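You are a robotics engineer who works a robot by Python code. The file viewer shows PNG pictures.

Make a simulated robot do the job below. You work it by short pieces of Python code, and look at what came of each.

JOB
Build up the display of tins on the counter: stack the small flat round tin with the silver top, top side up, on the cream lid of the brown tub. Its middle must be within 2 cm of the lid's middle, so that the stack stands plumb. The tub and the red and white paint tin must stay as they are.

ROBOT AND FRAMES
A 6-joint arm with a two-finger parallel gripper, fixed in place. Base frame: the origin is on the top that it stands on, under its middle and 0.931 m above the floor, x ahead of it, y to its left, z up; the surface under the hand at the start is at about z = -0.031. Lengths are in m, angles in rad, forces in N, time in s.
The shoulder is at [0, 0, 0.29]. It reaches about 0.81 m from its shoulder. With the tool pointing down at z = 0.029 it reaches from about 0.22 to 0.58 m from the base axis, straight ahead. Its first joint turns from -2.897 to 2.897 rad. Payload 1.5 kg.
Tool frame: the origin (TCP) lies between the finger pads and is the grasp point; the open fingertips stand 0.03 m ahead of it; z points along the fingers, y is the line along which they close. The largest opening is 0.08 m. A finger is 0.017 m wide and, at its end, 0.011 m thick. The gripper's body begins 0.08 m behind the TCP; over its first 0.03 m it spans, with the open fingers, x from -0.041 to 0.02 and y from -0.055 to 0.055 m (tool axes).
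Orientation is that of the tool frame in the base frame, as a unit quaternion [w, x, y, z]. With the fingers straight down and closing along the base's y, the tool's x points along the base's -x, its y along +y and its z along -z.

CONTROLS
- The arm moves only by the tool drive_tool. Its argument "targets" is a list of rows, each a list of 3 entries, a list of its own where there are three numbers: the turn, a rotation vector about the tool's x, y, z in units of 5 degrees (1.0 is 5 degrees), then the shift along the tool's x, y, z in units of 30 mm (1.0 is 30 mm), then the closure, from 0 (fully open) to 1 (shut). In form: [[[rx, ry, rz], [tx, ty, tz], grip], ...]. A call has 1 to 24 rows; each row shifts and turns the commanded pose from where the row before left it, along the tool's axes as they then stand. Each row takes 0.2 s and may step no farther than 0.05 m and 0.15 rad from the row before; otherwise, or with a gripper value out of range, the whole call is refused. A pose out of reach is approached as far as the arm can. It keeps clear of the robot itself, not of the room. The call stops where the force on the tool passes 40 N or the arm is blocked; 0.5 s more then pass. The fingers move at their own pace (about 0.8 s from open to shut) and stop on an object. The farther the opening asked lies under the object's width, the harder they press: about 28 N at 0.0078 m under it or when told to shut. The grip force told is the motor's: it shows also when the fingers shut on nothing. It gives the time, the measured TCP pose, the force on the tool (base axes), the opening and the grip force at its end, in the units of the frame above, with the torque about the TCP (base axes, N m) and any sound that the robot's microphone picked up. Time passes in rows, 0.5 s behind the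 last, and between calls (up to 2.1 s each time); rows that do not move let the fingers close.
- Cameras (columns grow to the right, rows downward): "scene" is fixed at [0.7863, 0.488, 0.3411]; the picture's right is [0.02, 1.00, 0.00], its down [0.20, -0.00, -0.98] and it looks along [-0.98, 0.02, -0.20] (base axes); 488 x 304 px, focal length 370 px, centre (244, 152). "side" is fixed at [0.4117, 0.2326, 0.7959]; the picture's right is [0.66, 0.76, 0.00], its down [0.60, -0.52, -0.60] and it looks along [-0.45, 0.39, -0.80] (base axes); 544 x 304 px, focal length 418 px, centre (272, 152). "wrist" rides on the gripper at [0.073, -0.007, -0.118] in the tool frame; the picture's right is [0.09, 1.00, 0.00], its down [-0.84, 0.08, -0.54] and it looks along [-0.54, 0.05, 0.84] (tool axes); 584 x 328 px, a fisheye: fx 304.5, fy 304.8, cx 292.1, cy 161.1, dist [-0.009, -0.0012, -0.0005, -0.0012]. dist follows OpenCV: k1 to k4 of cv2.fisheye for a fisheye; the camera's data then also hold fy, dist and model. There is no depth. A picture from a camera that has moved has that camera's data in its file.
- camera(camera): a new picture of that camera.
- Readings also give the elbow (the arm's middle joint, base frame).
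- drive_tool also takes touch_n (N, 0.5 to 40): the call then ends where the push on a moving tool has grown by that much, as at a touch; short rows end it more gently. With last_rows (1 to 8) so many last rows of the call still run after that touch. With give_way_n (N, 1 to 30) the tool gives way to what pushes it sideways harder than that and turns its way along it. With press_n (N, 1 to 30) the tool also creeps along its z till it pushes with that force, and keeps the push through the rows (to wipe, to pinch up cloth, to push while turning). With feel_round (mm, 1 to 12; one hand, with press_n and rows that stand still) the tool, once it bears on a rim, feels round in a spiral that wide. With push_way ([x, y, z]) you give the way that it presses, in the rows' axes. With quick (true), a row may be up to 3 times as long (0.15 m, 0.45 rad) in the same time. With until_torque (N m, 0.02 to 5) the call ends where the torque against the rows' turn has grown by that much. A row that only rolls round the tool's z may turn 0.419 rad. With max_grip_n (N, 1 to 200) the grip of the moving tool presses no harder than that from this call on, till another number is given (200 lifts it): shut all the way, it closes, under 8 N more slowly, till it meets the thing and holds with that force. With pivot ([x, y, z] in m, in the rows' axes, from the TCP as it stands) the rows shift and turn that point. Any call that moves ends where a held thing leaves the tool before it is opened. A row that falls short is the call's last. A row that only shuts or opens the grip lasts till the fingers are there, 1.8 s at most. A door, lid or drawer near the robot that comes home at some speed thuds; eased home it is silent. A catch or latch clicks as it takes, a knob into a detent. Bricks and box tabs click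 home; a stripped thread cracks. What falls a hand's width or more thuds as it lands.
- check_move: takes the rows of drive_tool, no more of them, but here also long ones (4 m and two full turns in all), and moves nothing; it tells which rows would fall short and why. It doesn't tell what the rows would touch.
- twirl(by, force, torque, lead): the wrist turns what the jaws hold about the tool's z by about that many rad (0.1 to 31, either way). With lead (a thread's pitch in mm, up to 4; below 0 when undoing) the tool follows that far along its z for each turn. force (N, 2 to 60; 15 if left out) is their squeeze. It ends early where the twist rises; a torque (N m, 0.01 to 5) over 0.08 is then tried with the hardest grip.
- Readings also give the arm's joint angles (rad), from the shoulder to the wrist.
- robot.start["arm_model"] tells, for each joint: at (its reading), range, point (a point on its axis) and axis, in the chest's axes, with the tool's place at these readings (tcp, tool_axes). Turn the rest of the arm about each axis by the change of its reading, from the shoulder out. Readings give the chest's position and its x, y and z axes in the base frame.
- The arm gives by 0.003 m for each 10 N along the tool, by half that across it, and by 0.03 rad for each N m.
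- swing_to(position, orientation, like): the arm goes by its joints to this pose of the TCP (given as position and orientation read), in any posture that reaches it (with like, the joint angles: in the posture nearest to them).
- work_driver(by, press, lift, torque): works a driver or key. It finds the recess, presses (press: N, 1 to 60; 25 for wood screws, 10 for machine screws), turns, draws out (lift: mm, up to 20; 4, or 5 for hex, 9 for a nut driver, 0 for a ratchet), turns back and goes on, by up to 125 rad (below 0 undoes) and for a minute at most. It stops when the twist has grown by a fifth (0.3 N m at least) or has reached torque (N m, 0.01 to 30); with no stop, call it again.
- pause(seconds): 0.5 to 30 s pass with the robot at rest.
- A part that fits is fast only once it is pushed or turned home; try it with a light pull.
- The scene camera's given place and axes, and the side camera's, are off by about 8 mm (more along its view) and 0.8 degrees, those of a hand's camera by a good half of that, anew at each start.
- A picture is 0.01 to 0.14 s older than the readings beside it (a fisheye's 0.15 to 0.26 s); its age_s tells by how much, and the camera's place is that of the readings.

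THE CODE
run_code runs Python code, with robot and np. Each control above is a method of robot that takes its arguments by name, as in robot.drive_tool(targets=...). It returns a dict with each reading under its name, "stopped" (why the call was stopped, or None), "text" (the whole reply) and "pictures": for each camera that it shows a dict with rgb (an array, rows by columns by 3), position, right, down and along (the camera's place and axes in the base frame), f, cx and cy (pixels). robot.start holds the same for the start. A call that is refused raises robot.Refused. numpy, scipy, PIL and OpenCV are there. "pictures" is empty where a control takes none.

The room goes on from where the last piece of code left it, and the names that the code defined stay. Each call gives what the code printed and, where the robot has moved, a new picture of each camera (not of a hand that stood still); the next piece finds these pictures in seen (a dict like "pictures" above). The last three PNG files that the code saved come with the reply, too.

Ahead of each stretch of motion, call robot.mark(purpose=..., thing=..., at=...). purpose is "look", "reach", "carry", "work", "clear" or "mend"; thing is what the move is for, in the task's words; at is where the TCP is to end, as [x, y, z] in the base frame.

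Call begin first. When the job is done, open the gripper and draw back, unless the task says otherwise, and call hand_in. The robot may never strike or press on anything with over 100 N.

Request:
begin()

```text
The code runs in /workdir/runs/start0.
t: 0.0
position: [-0.0946, 0.443, 0.2771]
orientation: [0.0, -0.001, 1.0, -0.001]
contact_force: [0.1, 0.9, -0.1]
ft_torque: [-0.01, -0.01, -0.03]
opening: 0.0801
finger_force: 0.1
joint angles: [-1.782, 0.515, 0.0, 1.288, -0.475, 1.597, 1.307]
elbow: [-0.0357, 0.1674, 0.5379]
chest position: [0.0002, 0.001, 0.2901]
chest axes: [[1.0, -0.0002, 0.0], [0.0002, 1.0, 0.0], [0.0, 0.0, 1.0]]
at 0 s; pictures: scene, wrist, side
```

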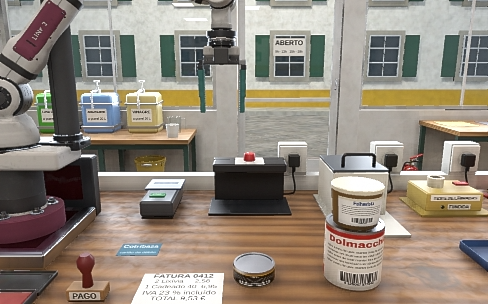

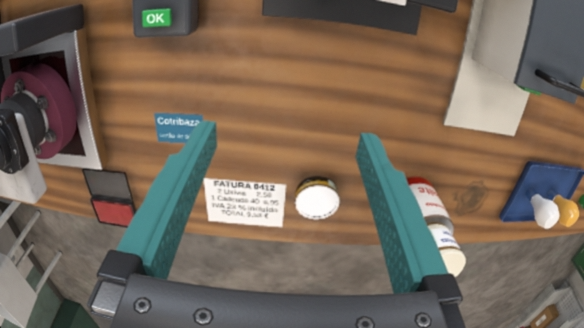

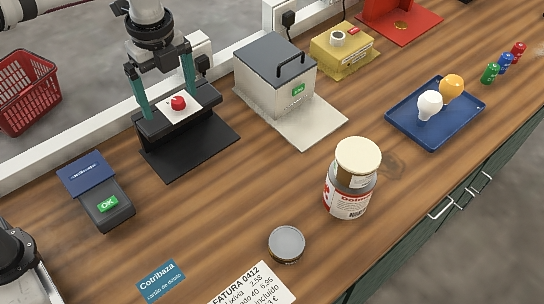

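```python
from PIL import Image
import cv2
s=robot.start
print({k:v for k,v in s.items() if k not in('pictures',)})
for k,p in s['pictures'].items():
    print(k,{a:b for a,b in p.items() if a!='rgb'})
P=s['pictures']
def crop(p,box,sc,name):
    im=Image.fromarray(np.asarray(p['rgb']).astype(np.uint8)).crop(box)
    im=im.resize((im.width*sc,im.height*sc),Image.BICUBIC); im.save(name)
crop(P['scene'],(210,160,410,304),6,'a.png')
crop(P['side'],(250,125,400,275),7,'b.png')
crop(P['wrist'],(280,160,480,290),6,'c.png')
```

```text
{'stopped': None, 'text': 't: 0.0\nposition: [-0.0946, 0.443, 0.2771]\norientation: [0.0, -0.001, 1.0, -0.001]\ncontact_force: [0.1, 0.9, -0.1]\nft_torque: [-0.01, -0.01, -0.03]\nopening: 0.0801\nfinger_force: 0.1\njoint angles: [-1.782, 0.515, 0.0, 1.288, -0.475, 1.597, 1.307]\nelbow: [-0.0357, 0.1674, 0.5379]\nchest position: [0.0002, 0.001, 0.2901]\nchest axes: [[1.0, -0.0002, 0.0], [0.0002, 1.0, 0.0], [0.0, 0.0, 1.0]]', 't': 0.0, 'position': [-0.0946, 0.443, 0.2771], 'orientation': [0.0, -0.001, 1.0, -0.001], 'contact_force': [0.1, 0.9, -0.1], 'ft_torque': [-0.01, -0.01, -0.03], 'opening': 0.0801, 'finger_force': 0.1, 'joint angles': [-1.782, 0.515, 0.0, 1.288, -0.475, 1.597, 1.307], 'elbow': [-0.0357, 0.1674, 0.5379], 'chest position': [0.0002, 0.001, 0.2901], 'chest axes': [[1.0, -0.0002, 0.0], [0.0002, 1.0, 0.0], [0.0, 0.0, 1.0]], 'arm_model': {'at': [-1.78111, 0.51574, 0.0, 1.28735, -0.47421, 1.59715, 1.30725], 'range': [[-2.86234, 2.86234], [-1.46608, 2.05949], [0.0, 0.0], [0.03491, 2.56563], [-2.86234, 2.86234], [-2.86234, 2.86234], [-3.00197, 3.00197]], 'point': [[0.0, 0.0, -0.1], [0.0, 0.0, 0.0], [-0.0093, 0.0434, 0.0783], [-0.0363, 0.1702, 0.2462], [-0.056, 0.2622, 0.2548], [-0.0947, 0.4434, 0.2109], [-0.0947, 0.4434, 0.1409]], 'axis':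 [[0.0, 0.0, -1.0], [-0.978, -0.2088, 0.0], [0.0, 0.0, 0.0], [-0.978, -0.2088, 0.0], [-0.2032, 0.9517, -0.2303], [-0.836, 0.2261, -0.5], [-0.0002, 0.0001, -1.0]], 'slides': [False, False, False, False, False, False, False], 'tcp': [-0.0947, 0.4435, -0.0141], 'tool_axes': [[-1.0, 0.0006, 0.0002], [0.0006, 1.0, 0.0001], [-0.0002, 0.0001, -1.0]]}}
scene {'position': array([0.7863, 0.488 , 0.3411]), 'right': array([0.018 , 0.9998, 0.    ]), 'down': array([ 0.2029, -0.0037, -0.9792]), 'along': array([-0.979 ,  0.0177, -0.2029]), 'f': 369.9, 'cx': 244.0, 'cy': 152.0, 'age_s': 0.13}
wrist {'position': array([-0.168 ,  0.4365,  0.3927]), 'right': array([-0.0924,  0.9957,  0.0016]), 'down': array([0.8363, 0.0768, 0.543 ]), 'along': array([ 0.5406,  0.0515, -0.8398]), 'f': 304.5, 'cx': 292.1, 'cy': 161.1, 'fy': 304.8, 'dist': array([-0.009 , -0.0012, -0.0005, -0.0012]), 'model': 'fisheye', 'age_s': 0.239}
side {'position': array([0.4117, 0.2326, 0.7959]), 'right': array([0.6555, 0.7552, 0.    ]), 'down': array([ 0.6031, -0.5235, -0.6019]), 'along': array([-0.4545,  0.3945, -0.7986]), 'f': 417.6, 'cx': 272.0, 'cy': 152.0, 'age_s': 0.116}
at 0 s; pictures: a.png, b.png, c.png
```

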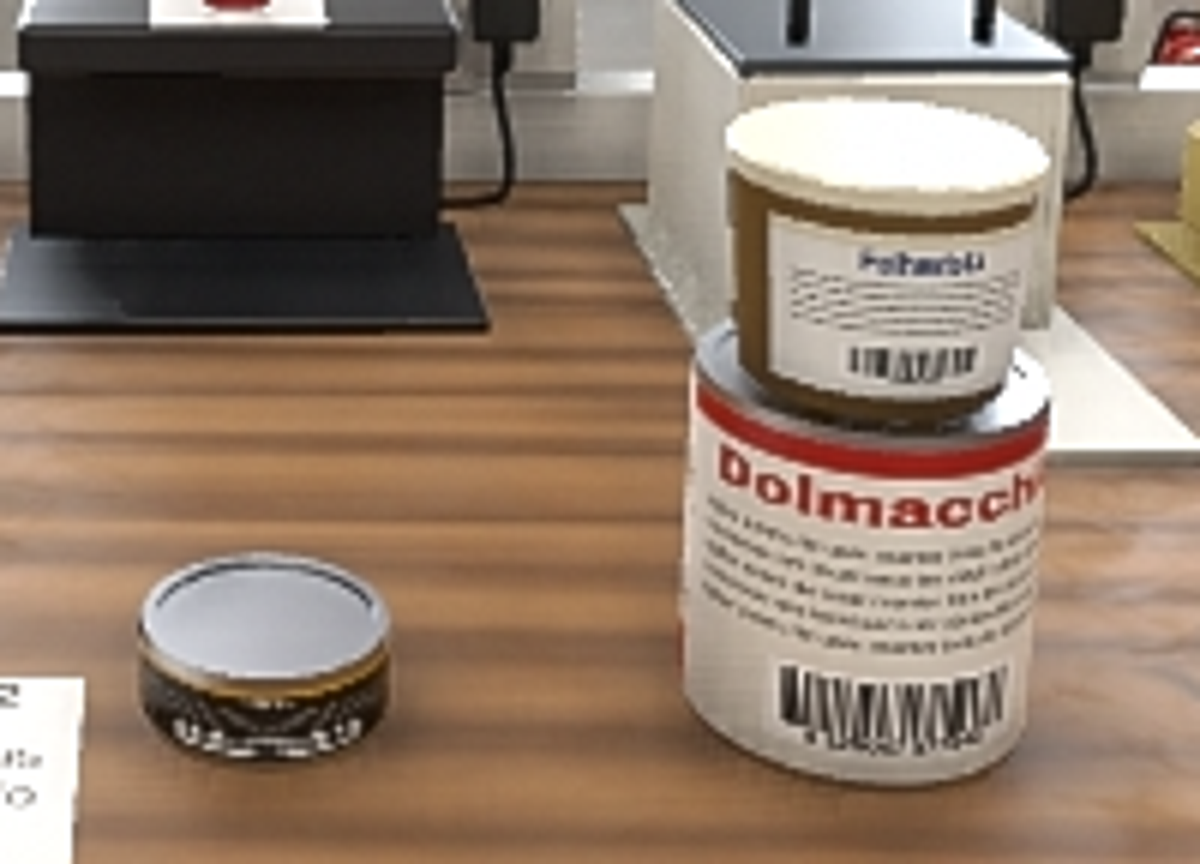

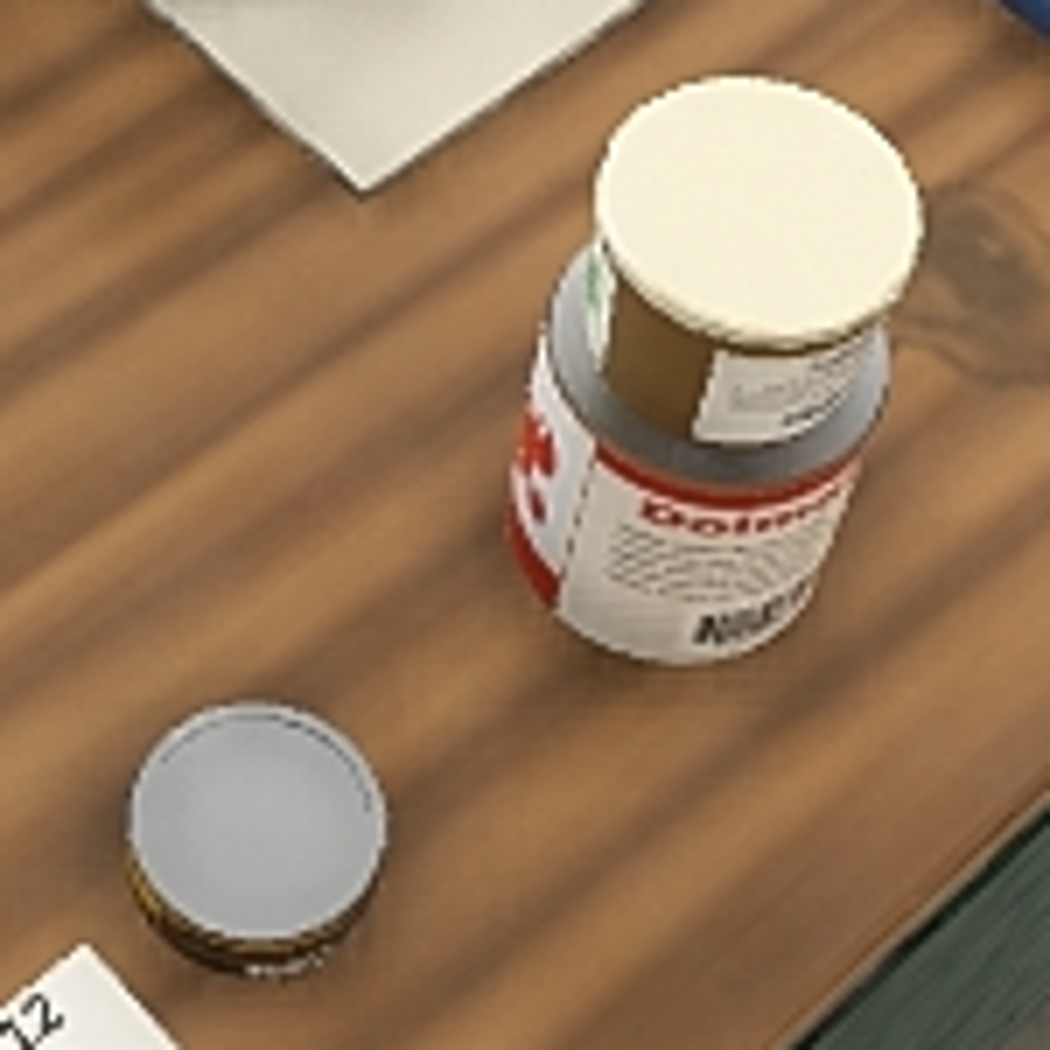

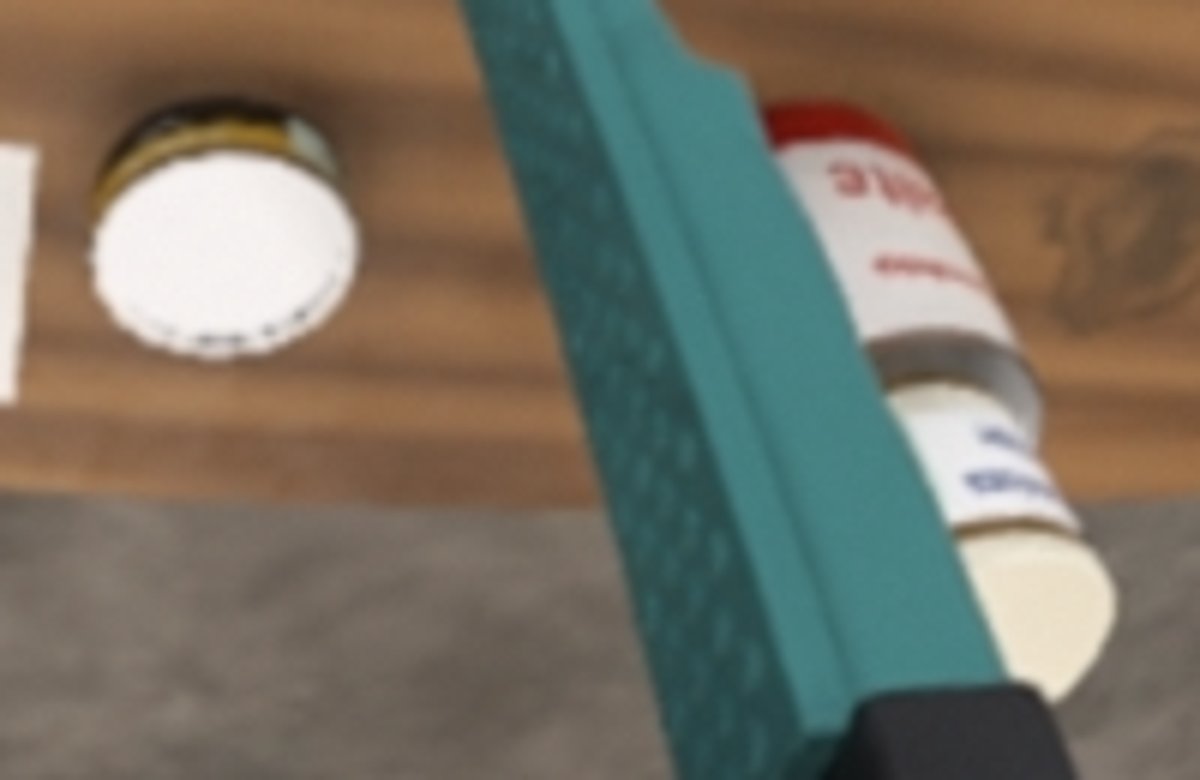

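```python
from scipy.optimize import least_squares
from scipy.spatial.transform import Rotation as Rot
def ray(p,u,v):
    x=(u-p['cx'])/p['f']; y=(v-p['cy'])/p.get('fy',p['f'])
    if p.get('model')=='fisheye':
        td=np.hypot(x,y); t=td; k=p['dist']
        for _ in range(20): t=td/(1+k[0]*t**2+k[1]*t**4+k[2]*t**6+k[3]*t**8)
        c=np.array([np.sin(t)*x/td,np.sin(t)*y/td,np.cos(t)])
    else: c=np.array([x,y,1.])
    d=c[0]*np.array(p['right'])+c[1]*np.array(p['down'])+c[2]*np.array(p['along'])
    return d/np.linalg.norm(d)
def proj(p,X):
    X=np.atleast_2d(X)-p['position']
    x=X@p['right'];y=X@p['down'];z=X@p['along']
    if p.get('model')=='fisheye':
        r=np.hypot(x,y);t=np.arctan2(r,z);k=p['dist']
        td=t*(1+k[0]*t**2+k[1]*t**4+k[2]*t**6+k[3]*t**8)
        return np.c_[p['cx']+p['f']*td*x/r,p['cy']+p['fy']*td*y/r]
    return np.c_[p['cx']+p['f']*x/z,p['cy']+p['f']*y/z]
def onz(p,u,v,z):
    d=ray(p,u,v);return p['position']+d*(z-p['position'][2])/d[2]
def tri(obs):
    A=np.zeros((3,3));b=np.zeros(3)
    for p,(u,v) in obs:
        d=ray(p,u,v);M=np.eye(3)-np.outer(d,d);A+=M;b+=M@p['position']
    X=np.linalg.solve(A,b)
    return X,[np.round(proj(p,X)[0]-uv,1) for p,uv in obs]
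sc=lambda u,v:(210+u/6,160+v/6)
sd=lambda u,v:(250+u/7,125+v/7)
wr=lambda u,v:(280+u/6,160+v/6)
print('tin',tri([(P['scene'],sc(265,618)),(P['side'],sd(258,821)),(P['wrist'],wr(225,253))]))
print('tin2',tri([(P['scene'],sc(265,618)),(P['side'],sd(258,821))]))
print('lid',tri([(P['scene'],sc(888,146)),(P['side'],sd(759,203))]))
print('lid3',tri([(P['scene'],sc(888,146)),(P['side'],sd(759,203)),(P['wrist'],wr(1012,630))]))
for z in(-0.031,-0.01,0):
    print(z,'scene',onz(P['scene'],*sc(140,620),z),onz(P['scene'],*sc(390,620),z),onz(P['scene'],*sc(265,553),z),onz(P['scene'],*sc(265,681),z),onz(P['scene'],*sc(265,764),z))
    print(z,'side',onz(P['side'],*sd(130,821),z),onz(P['side'],*sd(386,821),z))
    print(z,'wrist',onz(P['wrist'],*wr(92,258),z),onz(P['wrist'],*wr(358,248),z))
crop(P['scene'],(0,0,488,304),3,'a.png')
crop(P['side'],(0,0,544,304),3,'b.png')
crop(P['wrist'],(0,0,584,328),3,'c.png')
```

```text
tin (array([0.15708274, 0.50861638, 0.00110685]), [array([-5.2, -0.3]), array([ 5.3, -2.7]), array([-0.9, -2.5])])
tin2 (array([ 0.14867434,  0.50965472, -0.00831577]), [array([-4.8,  2.1]), array([ 2.8, -3.8])])
lid (array([0.15391316, 0.69274692, 0.14436086]), [array([-6.1,  3.2]), array([ 4.6, -4.1])])
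lid3 (array([0.15197515, 0.69571735, 0.14492341]), [array([-4.7,  2.5]), array([ 4.9, -5.7]), array([-3.3, -1. ])])
-0.031 scene [ 0.09952313  0.4788441  -0.031     ] [ 0.10103926  0.56305685 -0.031     ] [ 0.05208624  0.52312026 -0.031     ] [ 0.13943598  0.51918769 -0.031     ] [ 0.18668035  0.5170607  -0.031     ]
-0.031 side [ 0.11833662  0.47755263 -0.031     ] [ 0.16944791  0.53643784 -0.031     ]
-0.031 wrist [ 0.19512565  0.47682205 -0.031     ] [ 0.18449406  0.55783323 -0.031     ]
-0.01 scene [ 0.13828237  0.47936083 -0.01      ] [ 0.13971294  0.5588209  -0.01      ] [ 0.09352265  0.5211382  -0.01      ] [ 0.17594269  0.51742756 -0.01      ] [ 0.22052075  0.51542062 -0.01      ]
-0.01 side [ 0.12578689  0.4713318  -0.01      ] [ 0.17560016  0.52872155 -0.01      ]
-0.01 wrist [ 0.17712791  0.47482356 -0.01      ] [ 0.16702326  0.55181955 -0.01      ]
0 scene [ 1.56739151e-01  4.79606889e-01 -5.55111512e-17] [0.15812897 0.55680379 0.        ] [0.11325427 0.52019436 0.        ] [0.19332683 0.51658941 0.        ] [0.23663522 0.51463962 0.        ]
0 side [0.12933464 0.4683695  0.        ] [0.1785298  0.52504713 0.        ]
0 wrist [0.16855757 0.47387189 0.        ] [ 1.58703836e-01  5.48955887e-01 -5.55111512e-17]
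at 0 s; pictures: a.png, b.png, c.png
```

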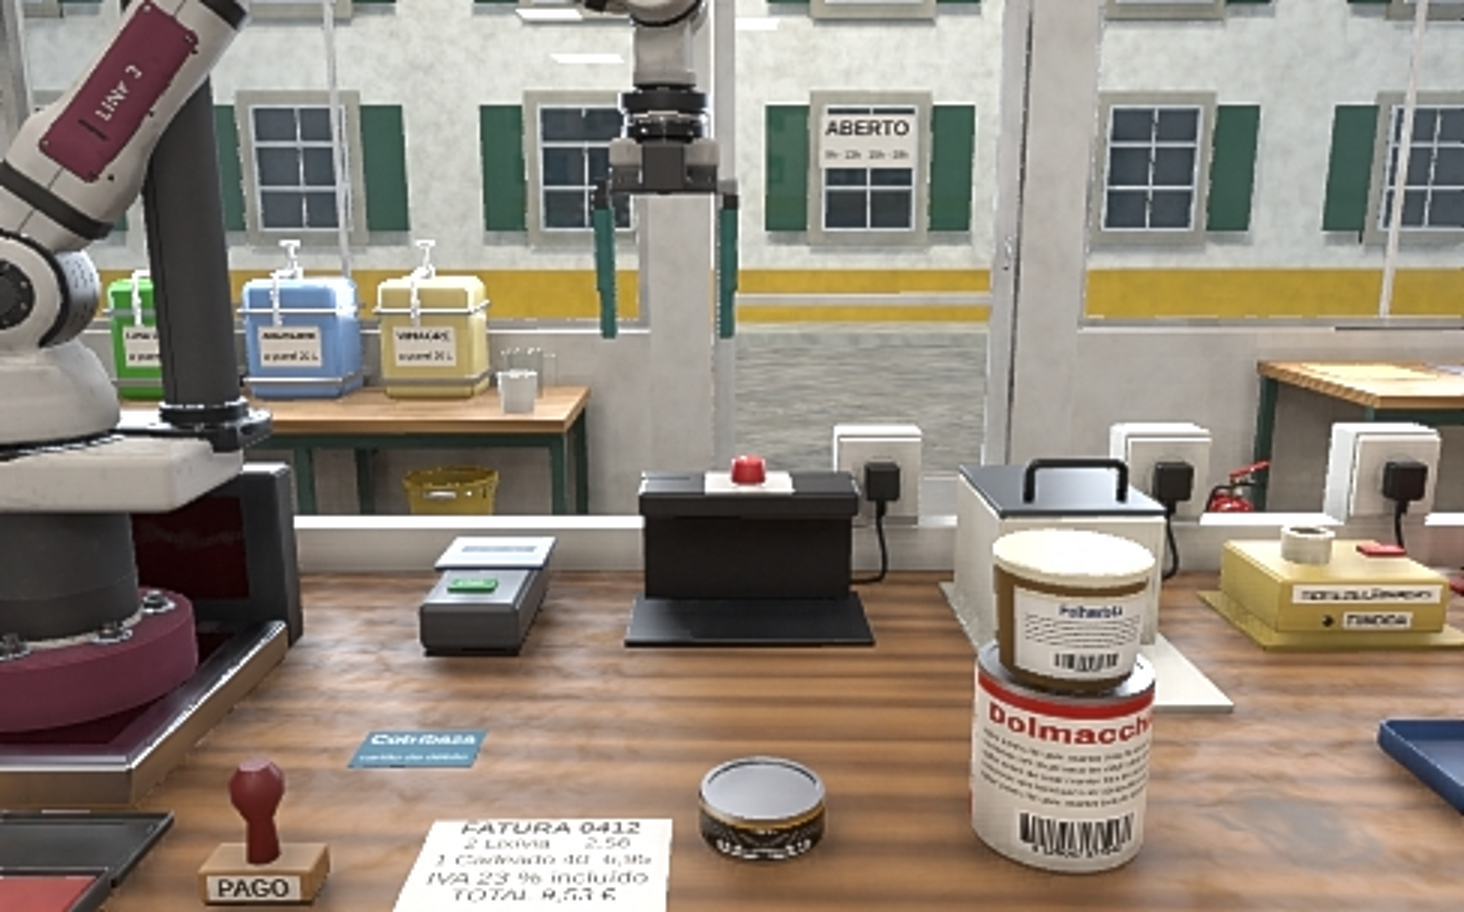

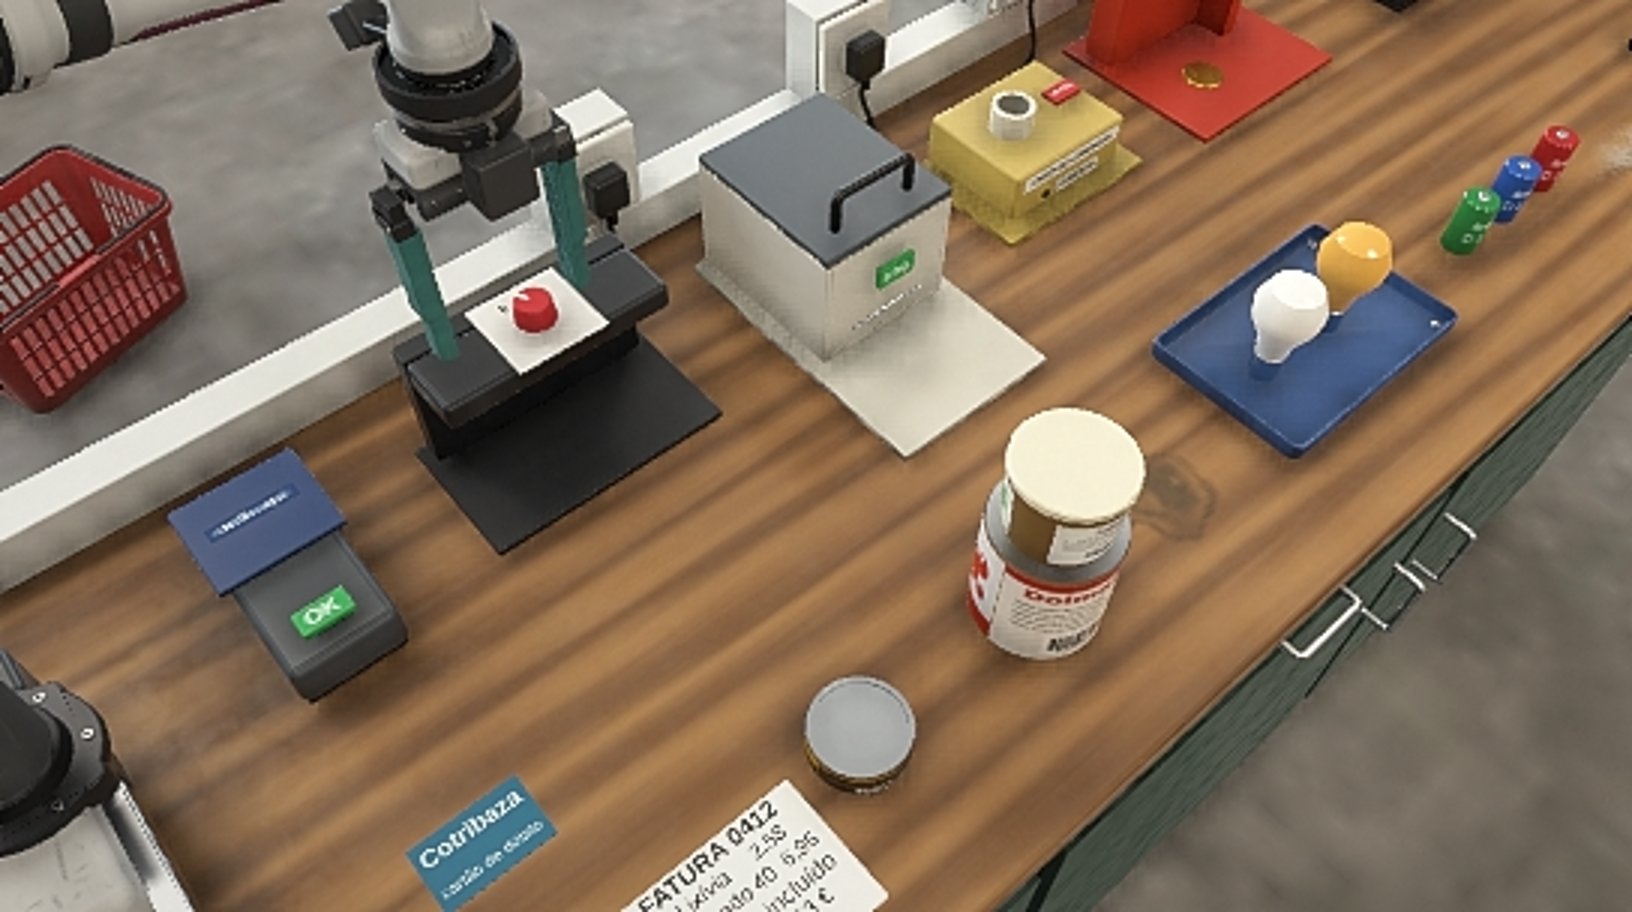

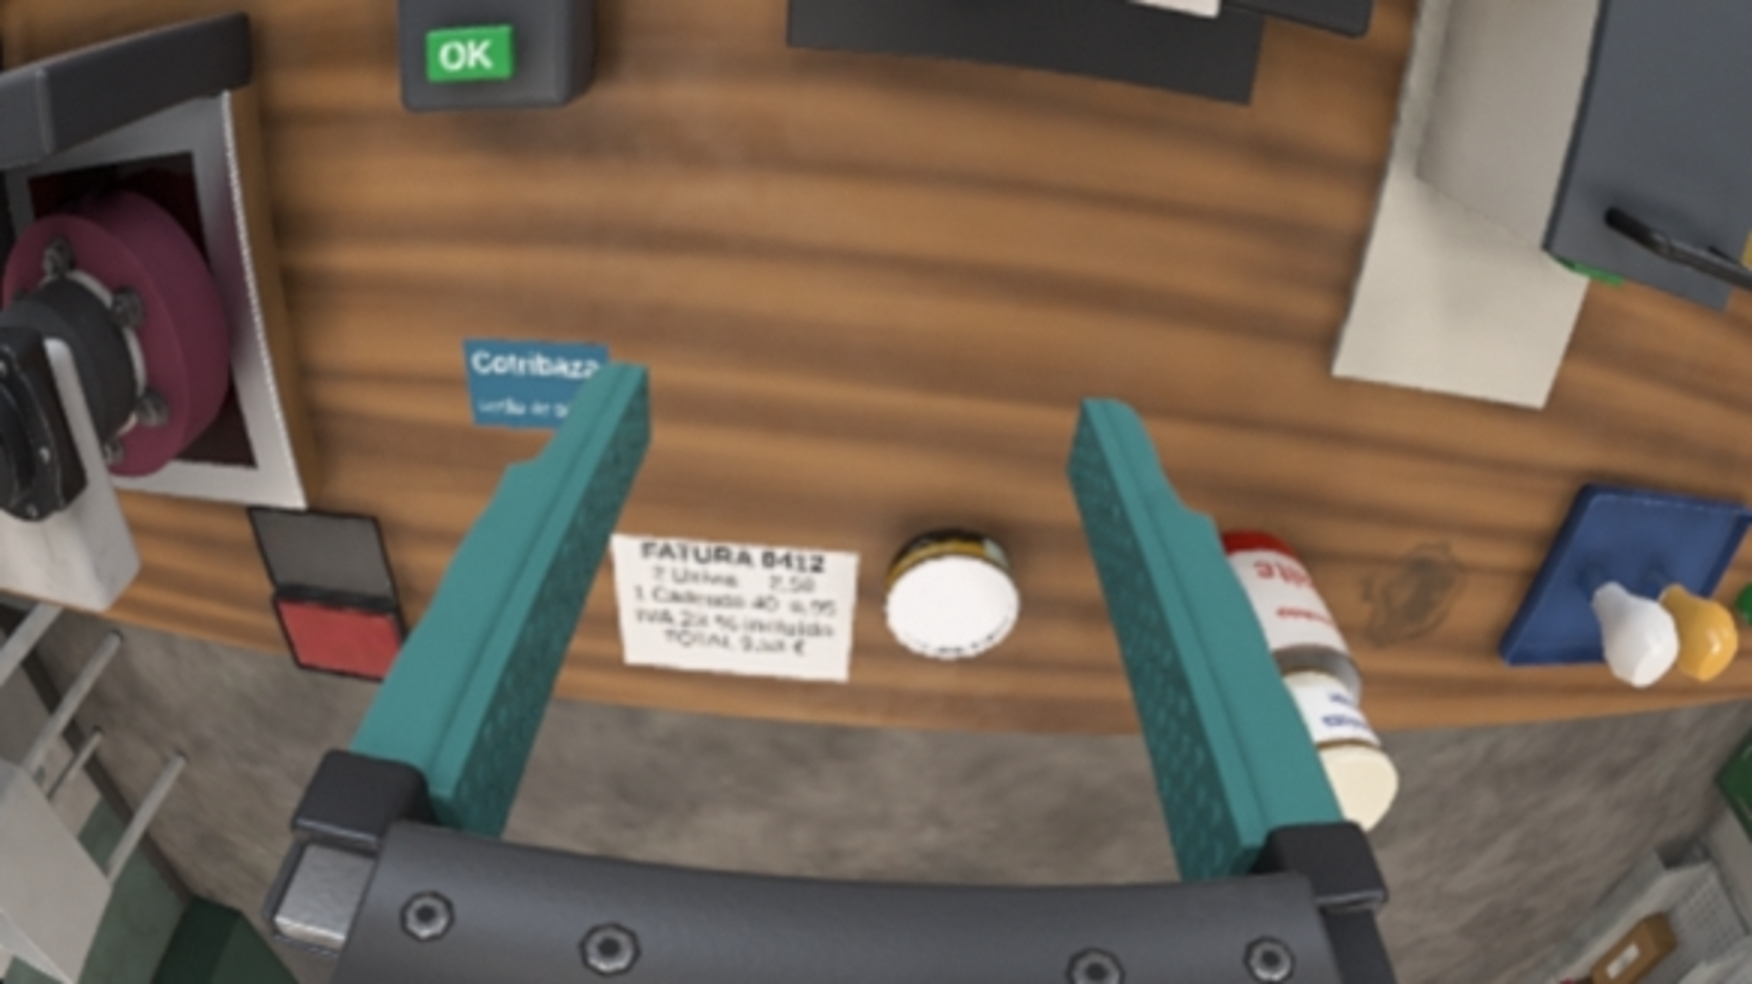

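```python
def q2R(q): return Rot.from_quat([q[1],q[2],q[3],q[0]]).as_matrix()
def R2q(R):
    q=Rot.from_matrix(R).as_quat(); return [q[3],q[0],q[1],q[2]]
def adj(p,d):
    q=dict(p);R=Rot.from_rotvec(d[3:6]).as_matrix()
    q['position']=p['position']+d[:3]
    for k in('right','down','along'): q[k]=R@p[k]
    return q
T0=np.array(s['position']);R0=q2R(s['orientation'])
pts={ # name: (z or None, obs in 3x px)
 'pTR':(-0.0305,dict(scene=(671,819),side=(784,781),wrist=(858,553))),
 'pBR':(-0.0305,dict(side=(887,895),wrist=(848,681))),
 'pTL':(-0.0305,dict(scene=(431,821),wrist=(611,534))),
 'cTL':(-0.0305,dict(scene=(369,731),side=(406,853),wrist=(464,340))),
 'cTR':(-0.0305,dict(scene=(488,730),side=(516,775),wrist=(608,346))),
 'cBL':(-0.0305,dict(scene=(346,768),wrist=(474,424))),
 'cBR':(-0.0305,dict(scene=(473,766),side=(557,832))),
 'bL':(None,dict(scene=(626,642),side=(502,550),wrist=(788,45))),
 'bR':(None,dict(scene=(874,642),side=(721,411),wrist=(1250,103))),
 'wL':(None,dict(side=(906,455),wrist=(1334,375))),
 'wR':(None,dict(scene=(1232,706),side=(1046,356),wrist=(1543,407))),
 'ok':(None,dict(scene=(473,583),side=(323,610),wrist=(468,54))),
 'tin':(None,dict(scene=tuple(3*np.array(sc(265,618))),side=tuple(3*np.array(sd(258,821))),wrist=tuple(3*np.array(wr(225,253))))),
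 'lid':(None,dict(scene=tuple(3*np.array(sc(888,145))),side=tuple(3*np.array(sd(759,203))))),
}
known=[('scene',(0,-0.0455,0.03),(609,337)),('scene',(0,0.0455,0.03),(727,337)),
('side',(0,-0.0455,0.03),(446,354)),('side',(0,0.0455,0.03),(576,283)),
('wrist',(0.0085,-0.04,0.03),(648,368)),('wrist',(0.0085,0.04,0.03),(1085,400)),
('wrist',(-0.0085,-0.04,0.03),(650,440)),('wrist',(-0.0085,0.04,0.03),(1067,470))]
for c,x,uv in known: print(c,proj(P[c],T0+R0@np.array(x))*3,uv)
names=list(pts);cams=['scene','side','wrist']
X0=np.array([tri([(P[c],np.array(uv)/3) for c,uv in pts[n][1].items()])[0] for n in names])
def res(v):
    C={c:adj(P[c],v[6*i:6*i+6]) for i,c in enumerate(cams)}
    X=v[18:].reshape(-1,3);r=[]
    for i,c in enumerate(cams):
        k=0.6 if c=='wrist' else 1
        r+=list(v[6*i:6*i+3]/(0.006*k))+list(v[6*i+3:6*i+6]/(0.01*k))
    for n,x in zip(names,X):
        z,o=pts[n]
        if z is not None: r.append((x[2]-z)/0.001)
        for c,uv in o.items(): r+=list((proj(C[c],x)[0]-np.array(uv)/3)/0.5)
    for c,x,uv in known: r+=list((proj(C[c],T0+R0@np.array(x))[0]-np.array(uv)/3)/(1.5 if c=='wrist' else 0.7))
    return np.array(r)
o=least_squares(res,np.r_[np.zeros(18),X0.ravel()],loss='soft_l1')
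np.set_printoptions(precision=4,suppress=True,linewidth=150)
print(o.cost,o.x[:18].reshape(3,6))
for n,x in zip(names,o.x[18:].reshape(-1,3)): print(n,x)
print(np.round(res(o.x),1))
C={c:adj(P[c],o.x[6*i:6*i+6]) for i,c in enumerate(cams)}
D0=o.x[:18].reshape(3,6).copy()
```

```text
scene [[597.79577134 346.98623194]] (609, 337)
scene [[712.59246007 346.96602768]] (727, 337)
side [[461.78451232 351.23751763]] (446, 354)
side [[590.11820779 278.59035069]] (576, 283)
wrist [[650.63000305 328.11043686]] (648, 368)
wrist [[1098.9901932   364.43630887]] (1085, 400)
wrist [[653.05145484 412.61726921]] (650, 440)
wrist [[1080.55510652  445.5052201 ]] (1067, 470)
15.639839731625193 [[-0.0071 -0.003  -0.0066  0.0055 -0.0018  0.0091]
 [-0.0012  0.0072  0.0043  0.0102 -0.0131  0.0092]
 [-0.0079  0.002   0.0032 -0.0037  0.0037 -0.0069]]
pTR [ 0.1456  0.4544 -0.0305]
pBR [ 0.2503  0.4557 -0.0301]
pTL [ 0.1466  0.3059 -0.031 ]
cTL [ 0.0235  0.2293 -0.0302]
cTR [ 0.0232  0.3144 -0.0299]
cBL [ 0.0768  0.2289 -0.031 ]
cBR [ 0.0751  0.3145 -0.0307]
bL [-0.1356  0.4024 -0.0224]
bR [-0.1371  0.6192 -0.023 ]
wL [-0.0021  0.7057 -0.0207]
wR [-0.0029  0.8736 -0.021 ]
ok [-0.1375  0.2717  0.0302]
tin [ 0.1585  0.511  -0.0027]
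lid [0.1571 0.6916 0.1475]
[-1.2 -0.5 -1.1  0.6 -0.2  0.9 -0.2  1.2  0.7  1.  -1.3  0.9 -2.2  0.6  0.9 -0.6  0.6 -1.2  0.  -0.1  0.3  0.2 -0.6 -0.3  0.1  0.4  0.3  0.2 -0.1
 -0.5 -0.5  1.1 -0.  -1.2  0.4  0.3  1.   0.2  0.4  0.4 -0.9 -0.2  0.6 -0.6  0.6 -0.2 -0.2  0.5 -0.1 -0.5 -0.1 -0.5  0.1  0.2 -0.2 -0.9 -0.1  0.5
 -0.5 -0.2 -0.3 -1.   0.6  0.8  0.1 -0.2  0.1  0.2 -0.1 -0.  -0.  -0.1  0.1  0.1  0.   0.2 -0.3 -0.   0.4  0.  -0.1  0.2 -0.   0.4  0.2 -0.3 -0.2
 -0.   0.  -0.8  0.4  0.7  0.2 -0.1  0.   0.1 -0.1  0.5 -0.1 -0.5  0.3 -0.3 -0.6 -0.2 -0.6  0.5 -0.8 -0.7 -0.8  0.8  1.  -0.4  0.8]
at 0 s; pictures: none, as the robot has not moved
```

```python
from scipy.ndimage import map_coordinates
from PIL import ImageDraw
def circ(c,r,n=72,a0=0,a1=2*np.pi):
    a=np.linspace(a0,a1,n);return np.array(c)+r*np.c_[np.cos(a),np.sin(a),0*a]
def overlay(p,curves,box,scl,name=None):
    im=Image.fromarray(np.asarray(p['rgb']).astype(np.uint8)).crop(box)
    im=im.resize((im.width*scl,im.height*scl),Image.BICUBIC);d=ImageDraw.Draw(im)
    for X,col in curves:
        for u,v in (proj(p,X)-box[:2])*scl: d.ellipse([u-1.2,v-1.2,u+1.2,v+1.2],fill=col)
    if name: im.save(name)
    return im
def hcat(ims,name):
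    W=sum(i.width for i in ims);H=max(i.height for i in ims);o=Image.new('RGB',(W,H));x=0
    for i in ims:o.paste(i,(x,0));x+=i.width
    o.save(name)
tin=np.array([0.1585,0.511,-0.0027]);lid=np.array([0.1571,0.6916,0.1475])
cv=[(circ(tin,0.0378),'red'),(circ([*tin[:2],-0.031],0.0378),'lime'),(circ(lid,0.045),'red'),(circ([*lid[:2],-0.031],0.052),'lime')]
hcat([overlay(C['scene'],cv,(228,244,280,296),11),overlay(C['side'],cv,(261,218,313,270),11),overlay(C['wrist'],cv,(291,172,343,224),11)],'a.png')
hcat([overlay(C['scene'],cv,(315,168,395,298),7),overlay(C['side'],cv,(312,128,392,228),8),overlay(C['wrist'],cv,(400,170,475,285),7)],'b.png')

AM=s['arm_model'];q0=np.array(AM['at']);rng=np.array(AM['range']);chest=np.array(s['chest position'])
def fk(q,allp=False):
    R=np.eye(3);t=np.zeros(3);ps=[]
    for i in range(7):
        ax=np.array(AM['axis'][i]);p=np.array(AM['point'][i]);ps.append(R@p+t+chest)
        if np.linalg.norm(ax)<.5: continue
        Ri=Rot.from_rotvec(ax/np.linalg.norm(ax)*(q[i]-q0[i])).as_matrix()
        t=t+R@(p-Ri@p);R=R@Ri
    T=R@np.array(AM['tcp'])+t+chest;Rt=R@np.array(AM['tool_axes']).T
    return (T,Rt,ps) if allp else (T,Rt)
idx=[0,1,3,4,5,6]
def ik(T,R,qs):
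    def f(v):
        q=np.zeros(7);q[idx]=v;t,r=fk(q)
        return np.r_[t-T,0.2*Rot.from_matrix(r@R.T).as_rotvec()]
    o=least_squares(f,np.clip(np.array(qs)[idx],rng[idx,0]+1e-4,rng[idx,1]-1e-4),bounds=(rng[idx,0],rng[idx,1]))
    q=np.zeros(7);q[idx]=o.x;return q,np.linalg.norm(o.fun)
def ori(az,tilt,camup=True):
    h=np.array([np.cos(az),np.sin(az),0]);z=h*np.sin(tilt)+np.array([0,0,-np.cos(tilt)])
    x=h*np.cos(tilt)+np.array([0,0,np.sin(tilt)])
    if not camup:x=-x
    return np.c_[x,np.cross(z,x),z]
def follow(Ta,Ra,Tb,Rb,q,n=20):
    rv=Rot.from_matrix(Rb@Ra.T).as_rotvec();out=[];e=0
    for u in np.linspace(0,1,n+1)[1:]:
        q,er=ik(Ta+(Tb-Ta)*u,Rot.from_rotvec(rv*u).as_matrix()@Ra,q);out.append(q);e=max(e,er)
    return np.array(out),e
azt=np.arctan2(tin[1],tin[0]);azl=np.arctan2(lid[1],lid[0]);print(np.degrees([azt,azl]))
for up in(True,False):
  for td in(30,35,40,45,50):
    Ra=ori(azt,np.radians(td),up);Rb=ori(azl,np.radians(td),up)
    G=np.array([*tin[:2],-0.012])-0.014*Ra[:,2];L=np.array([*lid[:2],lid[2]+0.019])-0.014*Rb[:,2]
    Q,e=follow(T0,R0,G,Ra,q0,12);Q2,e2=follow(G,Ra,L+[0,0,0.03],Rb,Q[-1],6);q3,e3=ik(L,Rb,Q2[-1])
    print(up,td,Q[-1].round(2),round(e,4),Q2[-1].round(2),round(e2,4),q3.round(2),round(e3,4))
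```

```text
[72.7674 77.2022]
True 30 [-1.26  0.98  0.    1.71  2.86  0.07  0.23] 0.0027 [-1.43  0.98  0.    0.95  2.86 -0.63  0.59] 0.0567 [-1.42  1.03  0.    0.94  2.86 -0.6   0.58] 0.0522
True 35 [-1.25  0.98  0.    1.78  2.86  0.26  0.13] 0.0071 [-1.42  0.96  0.    0.98  2.86 -0.55  0.56] 0.0441 [-1.41  1.01  0.    0.98  2.86 -0.52  0.54] 0.0398
True 40 [-1.24  0.99  0.    1.84  2.86  0.46  0.01] 0.0088 [-1.4   0.95  0.    1.02  2.86 -0.46  0.52] 0.0322 [-1.4   1.    0.    1.02  2.86 -0.42  0.5 ] 0.028
True 45 [-1.24  1.02  0.    1.89  2.86  0.65 -0.09] 0.008 [-1.39  0.94  0.    1.07  2.86 -0.36  0.47] 0.0211 [-1.38  0.99  0.    1.07  2.86 -0.31  0.44] 0.0174
True 50 [-1.25  1.05  0.    1.93  2.86  0.84 -0.19] 0.0052 [-1.37  0.92  0.    1.13  2.86 -0.23  0.4 ] 0.0113 [-1.36  0.98  0.    1.13  2.86 -0.17  0.37] 0.0081
False 30 [-1.27  0.97  0.    1.71  0.02 -0.08  0.02] 0.0 [-1.35  1.29  0.    0.21 -0.36  1.28 -0.36] 0.0113 [-1.35  1.33  0.    0.21 -0.34  1.23 -0.34] 0.008
False 35 [-1.3   0.98  0.    1.76 -2.86  0.22  2.78] 0.0107 [-1.29  1.    0.    0.86 -2.7  -0.68  3.  ] 0.0337 [-1.3   1.05  0.    0.87 -2.72 -0.63  3.  ] 0.0298
False 40 [-1.32  0.99  0.    1.8  -2.86  0.36  2.74] 0.0189 [-1.3   0.98  0.    0.93 -2.75 -0.56  3.  ] 0.0233 [-1.31  1.03  0.    0.94 -2.77 -0.51  3.  ] 0.0198
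False 45 [-1.35  1.    0.    1.83 -2.86  0.5   2.71] 0.0274 [-1.32  0.95  0.    1.01 -2.81 -0.42  3.  ] 0.0188 [-1.32  1.    0.    1.02 -2.84 -0.36  3.  ] 0.0114
False 50 [-1.38  1.03  0.    1.85 -2.86  0.64  2.68] 0.036 [-1.33  0.93  0.    1.09 -2.86 -0.28  3.  ] 0.0273 [-1.33  0.98  0.    1.11 -2.86 -0.2   2.96] 0.0059
at 0 s; pictures: a.png, b.png
```

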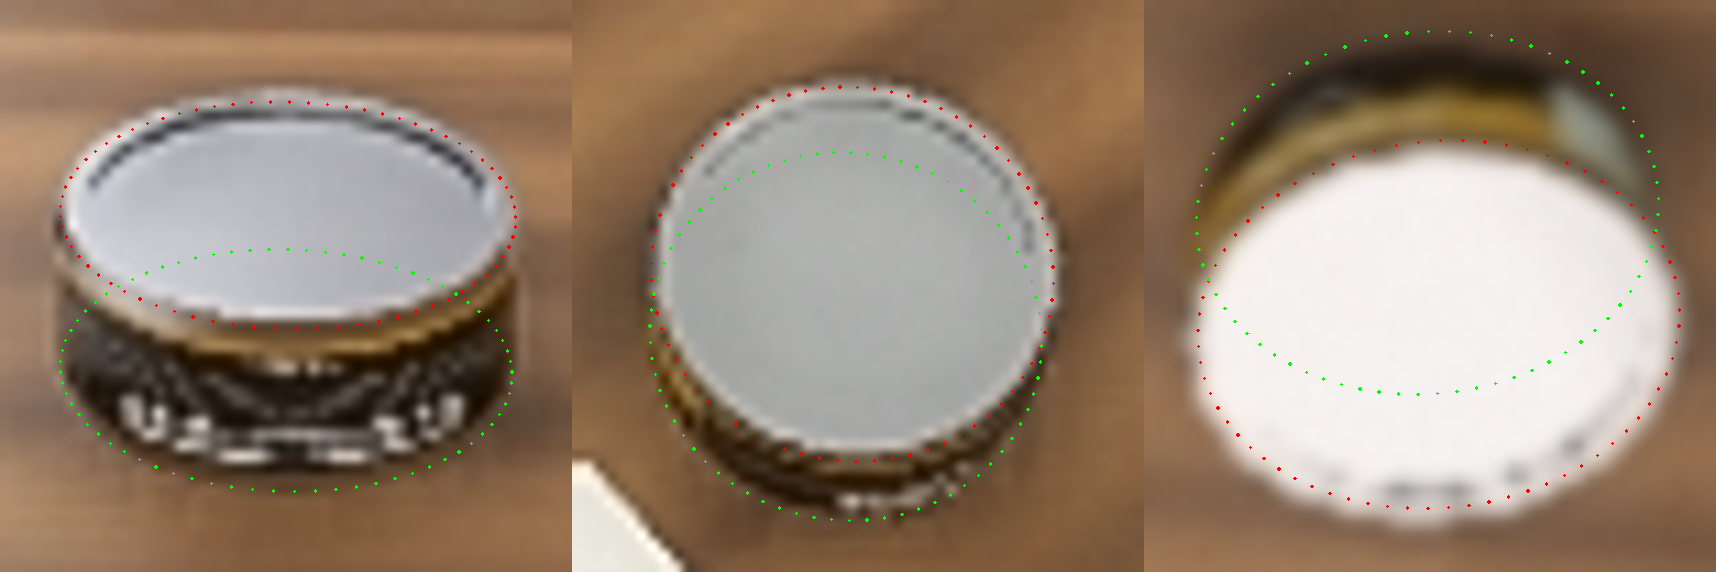

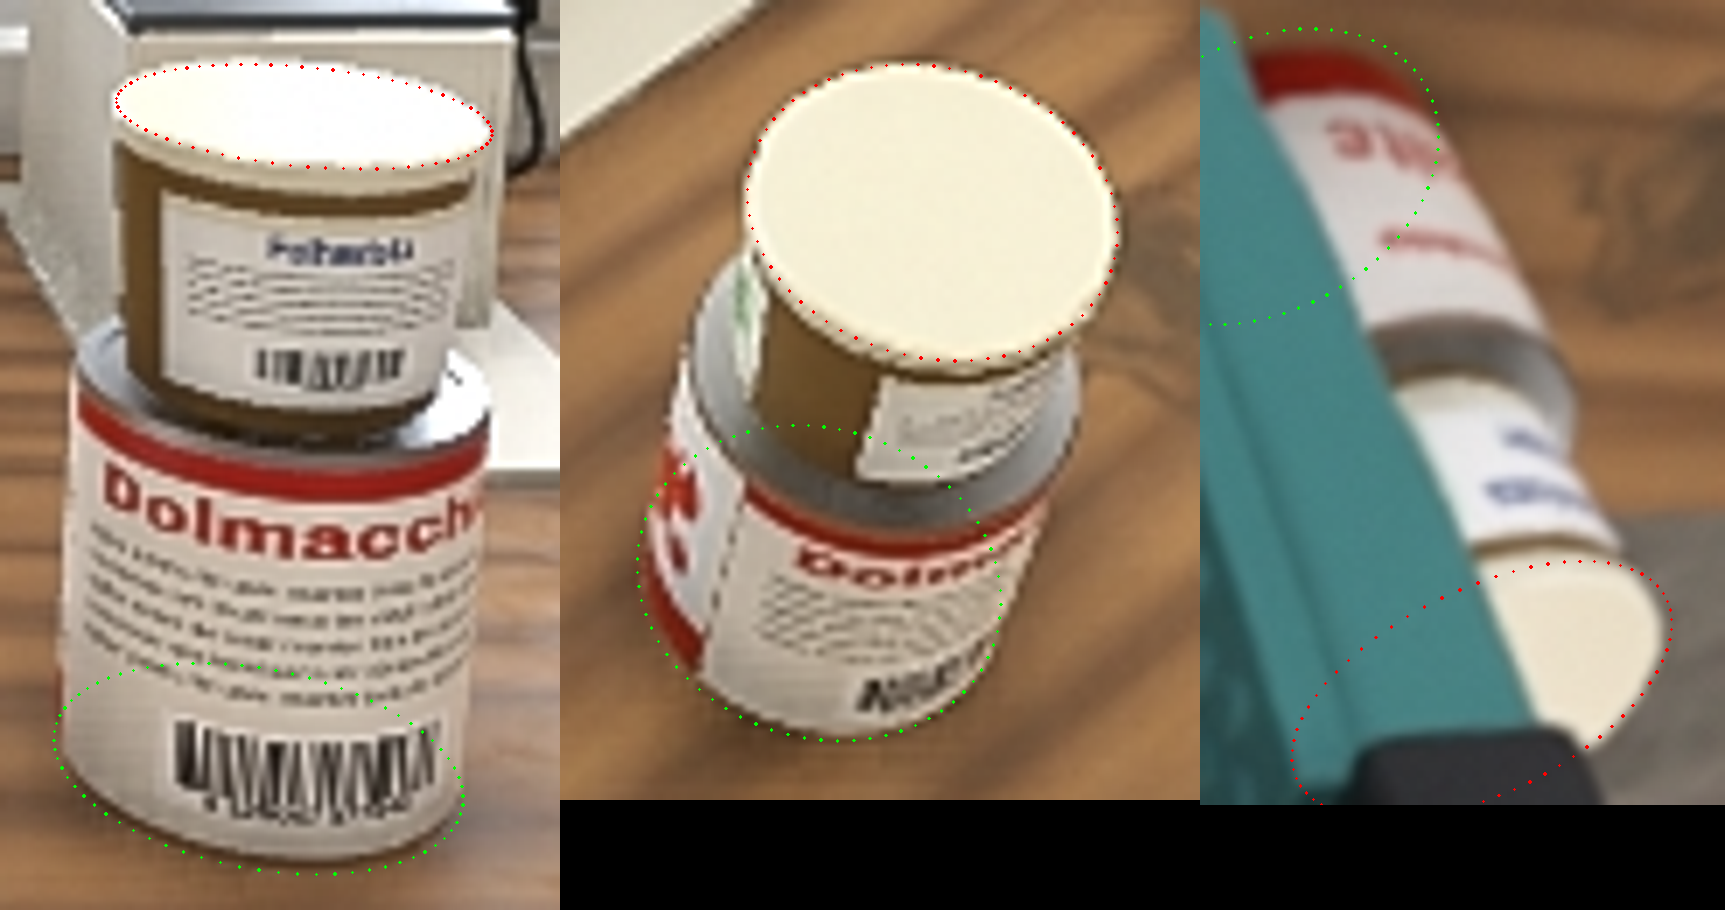

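```python
for td in(40,43):
 for a1 in(0,15,30,45):
  for a2 in (62,70,77):
    Ra=ori(np.radians(a1),np.radians(td),False);Rb=ori(np.radians(a2),np.radians(td),False)
    G=np.array([*tin[:2],-0.012])-0.014*Ra[:,2];L=np.array([*lid[:2],lid[2]+0.019])-0.014*Rb[:,2]
    Q,e=follow(T0,R0,G,Ra,q0,12)
    Rm=ori(np.radians((a1+a2)/2),np.radians(td),False);M=np.array([G[0],G[1]+0.03,L[2]+0.02])
    Q1,e1=follow(G,Ra,M,Rm,Q[-1],10)
    Q2,e2=follow(M,Rm,L+[0,0,0.03],Rb,Q1[-1],10);q3,e3=ik(L,Rb,Q2[-1])
    A=np.vstack([q0,Q,Q1,Q2,q3])
    print(td,a1,a2,Q[-1].round(2),Q2[-1].round(2),'err',round(max(e,e1,e2,e3),4),'minq6',A[:,5].min().round(2),'travel',np.abs(np.diff(A,axis=0)).sum().round(2))
```

```text
40 0 62 [-1.56  1.26  0.    1.12 -1.2   1.15  1.85] [-1.42  1.1   0.    0.66 -0.55  0.87  0.27] err 0.0 minq6 0.76 travel 8.38
40 0 70 [-1.56  1.26  0.    1.12 -1.2   1.15  1.85] [-1.38  1.06  0.    0.73 -0.37  0.78  0.05] err 0.0 minq6 0.65 travel 8.98
40 0 77 [-1.56  1.26  0.    1.12 -1.2   1.15  1.85] [-1.35  1.05  0.    0.75 -0.2   0.75 -0.19] err 0.0 minq6 0.56 travel 9.67
40 15 62 [-1.55  1.15  0.    1.38 -1.36  0.87  1.98] [-1.42  1.1   0.    0.66 -0.55  0.87  0.27] err 0.0 minq6 0.69 travel 8.8
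40 15 70 [-1.55  1.15  0.    1.38 -1.36  0.87  1.98] [-1.38  1.06  0.    0.73 -0.37  0.78  0.05] err 0.0 minq6 0.59 travel 9.34
40 15 77 [-1.55  1.15  0.    1.38 -1.36  0.87  1.98] [-1.35  1.05  0.    0.75 -0.2   0.75 -0.19] err 0.0 minq6 0.51 travel 9.99
40 30 62 [-1.51  1.08  0.    1.59 -1.67  0.66  2.18] [-1.42  1.1   0.    0.66 -0.55  0.87  0.27] err 0.0 minq6 0.57 travel 10.05
40 30 70 [-1.51  1.08  0.    1.59 -1.67  0.66  2.18] [-1.38  1.06  0.    0.73 -0.37  0.78  0.05] err 0.0 minq6 0.5 travel 10.49
40 30 77 [-1.51  1.08  0.    1.59 -1.67  0.66  2.18] [-1.35  1.05  0.    0.75 -0.2   0.75 -0.19] err 0.0 minq6 0.43 travel 11.07
40 45 62 [-1.45  1.03  0.    1.73 -2.14  0.52  2.46] [-1.42  1.1   0.    0.66 -0.55  0.87  0.27] err 0.0 minq6 0.4 travel 12.15
40 45 70 [-1.45  1.03  0.    1.73 -2.14  0.52  2.46] [-1.38  1.06  0.    0.73 -0.37  0.78  0.05] err 0.0 minq6 0.34 travel 12.5
40 45 77 [-1.45  1.03  0.    1.73 -2.14  0.52  2.46] [-1.35  1.05  0.    0.75 -0.2   0.75 -0.19] err 0.0 minq6 0.29 travel 13.02
43 0 62 [-1.58  1.28  0.    1.1  -1.26  1.19  1.88] [-1.42  1.04  0.    0.79 -0.59  0.73  0.4 ] err 0.0 minq6 0.65 travel 8.44
43 0 70 [-1.58  1.28  0.    1.1  -1.26  1.19  1.88] [-1.38  1.01  0.    0.85 -0.38  0.63  0.14] err 0.0 minq6 0.55 travel 9.15
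43 0 77 [-1.58  1.28  0.    1.1  -1.26  1.19  1.88] [-1.35  1.    0.    0.87 -0.16  0.6  -0.15] err 0.0 minq6 0.47 travel 9.94
43 15 62 [-1.57  1.17  0.    1.39 -1.44  0.91  2.04] [-1.42  1.04  0.    0.79 -0.59  0.73  0.4 ] err 0.0 minq6 0.63 travel 8.85
43 15 70 [-1.57  1.17  0.    1.39 -1.44  0.91  2.04] [-1.38  1.01  0.    0.85 -0.38  0.63  0.14] err 0.0 minq6 0.51 travel 9.52
43 15 77 [-1.57  1.17  0.    1.39 -1.44  0.91  2.04] [-1.35  1.    0.    0.87 -0.16  0.6  -0.15] err 0.0 minq6 0.42 travel 10.3
43 30 62 [-1.53  1.09  0.    1.6  -1.77  0.71  2.27] [-1.42  1.04  0.    0.79 -0.59  0.73  0.4 ] err 0.0 minq6 0.55 travel 10.12
43 30 70 [-1.53  1.09  0.    1.6  -1.77  0.71  2.27] [-1.38  1.01  0.    0.85 -0.38  0.63  0.14] err 0.0 minq6 0.44 travel 10.7
43 30 77 [-1.53  1.09  0.    1.6  -1.77  0.71  2.27] [-1.35  1.    0.    0.87 -0.16  0.6  -0.15] err 0.0 minq6 0.36 travel 11.42
43 45 62 [-1.46  1.04  0.    1.76 -2.26  0.6   2.55] [-1.42  1.04  0.    0.79 -0.59  0.73  0.4 ] err 0.0 minq6 0.41 travel 12.22
43 45 70 [-1.46  1.04  0.    1.76 -2.26  0.6   2.55] [-1.38  1.01  0.    0.85 -0.38  0.63  0.14] err 0.0 minq6 0.33 travel 12.69
43 45 77 [-1.46  1.04  0.    1.76 -2.26  0.6   2.55] [-1.35  1.    0.    0.87 -0.16  0.6  -0.15] err 0.0 minq6 0.26 travel 13.35
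at 0 s; pictures: none, as the robot has not moved
```

```python
def rows_from(T,R,poses,grip):
    out=[]
    for i,(Tn,Rn) in enumerate(poses):
        g=grip[i] if hasattr(grip,'__len__') else grip
        out.append([(Rot.from_matrix(R.T@Rn).as_rotvec()/np.radians(5)).tolist(),(R.T@(Tn-T)/0.03).tolist(),float(g)])
        T,R=Tn,Rn
    return out
def bez(Ps,u):
    Ps=[np.array(p,float) for p in Ps]
    while len(Ps)>1: Ps=[a+(b-a)*u for a,b in zip(Ps[:-1],Ps[1:])]
    return Ps[0]
def slerp(Ra,Rb,u): return Rot.from_rotvec(Rot.from_matrix(Rb@Ra.T).as_rotvec()*u).as_matrix()@Ra
ease=lambda u:0.5-0.5*np.cos(np.pi*u)
def curve(Ps,n):
    us=np.linspace(0,1,400);X=np.array([bez(Ps,u) for u in us]);S=np.r_[0,np.cumsum(np.linalg.norm(np.diff(X,axis=0),axis=1))];S/=S[-1]
    ss=ease(np.linspace(0,1,n+1)[1:]);return [bez(Ps,np.interp(x,S,us)) for x in ss],ss
def stat(rows): return max(np.linalg.norm(r[0]) for r in rows)*np.radians(5),max(np.linalg.norm(r[1]) for r in rows)*0.03
TILT=np.radians(41)
Rg=ori(0,TILT,False)
G=np.array([*tin[:2],-0.011])-0.014*Rg[:,2]
pre=G-0.055*Rg[:,2]
X,ss=curve([T0,pre-0.10*Rg[:,2],pre],14)
poses=[(x,slerp(R0,Rg,u)) for x,u in zip(X,ss)]
rows=rows_from(T0,R0,poses,0);print(G,pre,stat(rows))
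print(robot.check_move(targets=rows))
```

```text
[ 0.1493  0.511  -0.0004] [0.1132 0.511  0.0411] (np.float64(0.07961691567533742), np.float64(0.03591115616745702))
{'stopped': None, 'text': "would fall short: row 5, 6, 7, 8, 9, 10, 11, 12, 13, 14 (row 5: the arm would meet the robot's body; short by 0.009 m and 0.017 rad; no clear posture reaches the last pose from here; it does with the tool turned by [0.279, 0.367, 0.244] rad about the base axes)", 'would fall short': "row 5, 6, 7, 8, 9, 10, 11, 12, 13, 14 (row 5: the arm would meet the robot's body; short by 0.009 m and 0.017 rad; no clear posture reaches the last pose from here; it does with the tool turned by [0.279, 0.367, 0.244] rad about the base axes)", 'pictures': {}}
at 0 s; pictures: scene, wrist, side
```

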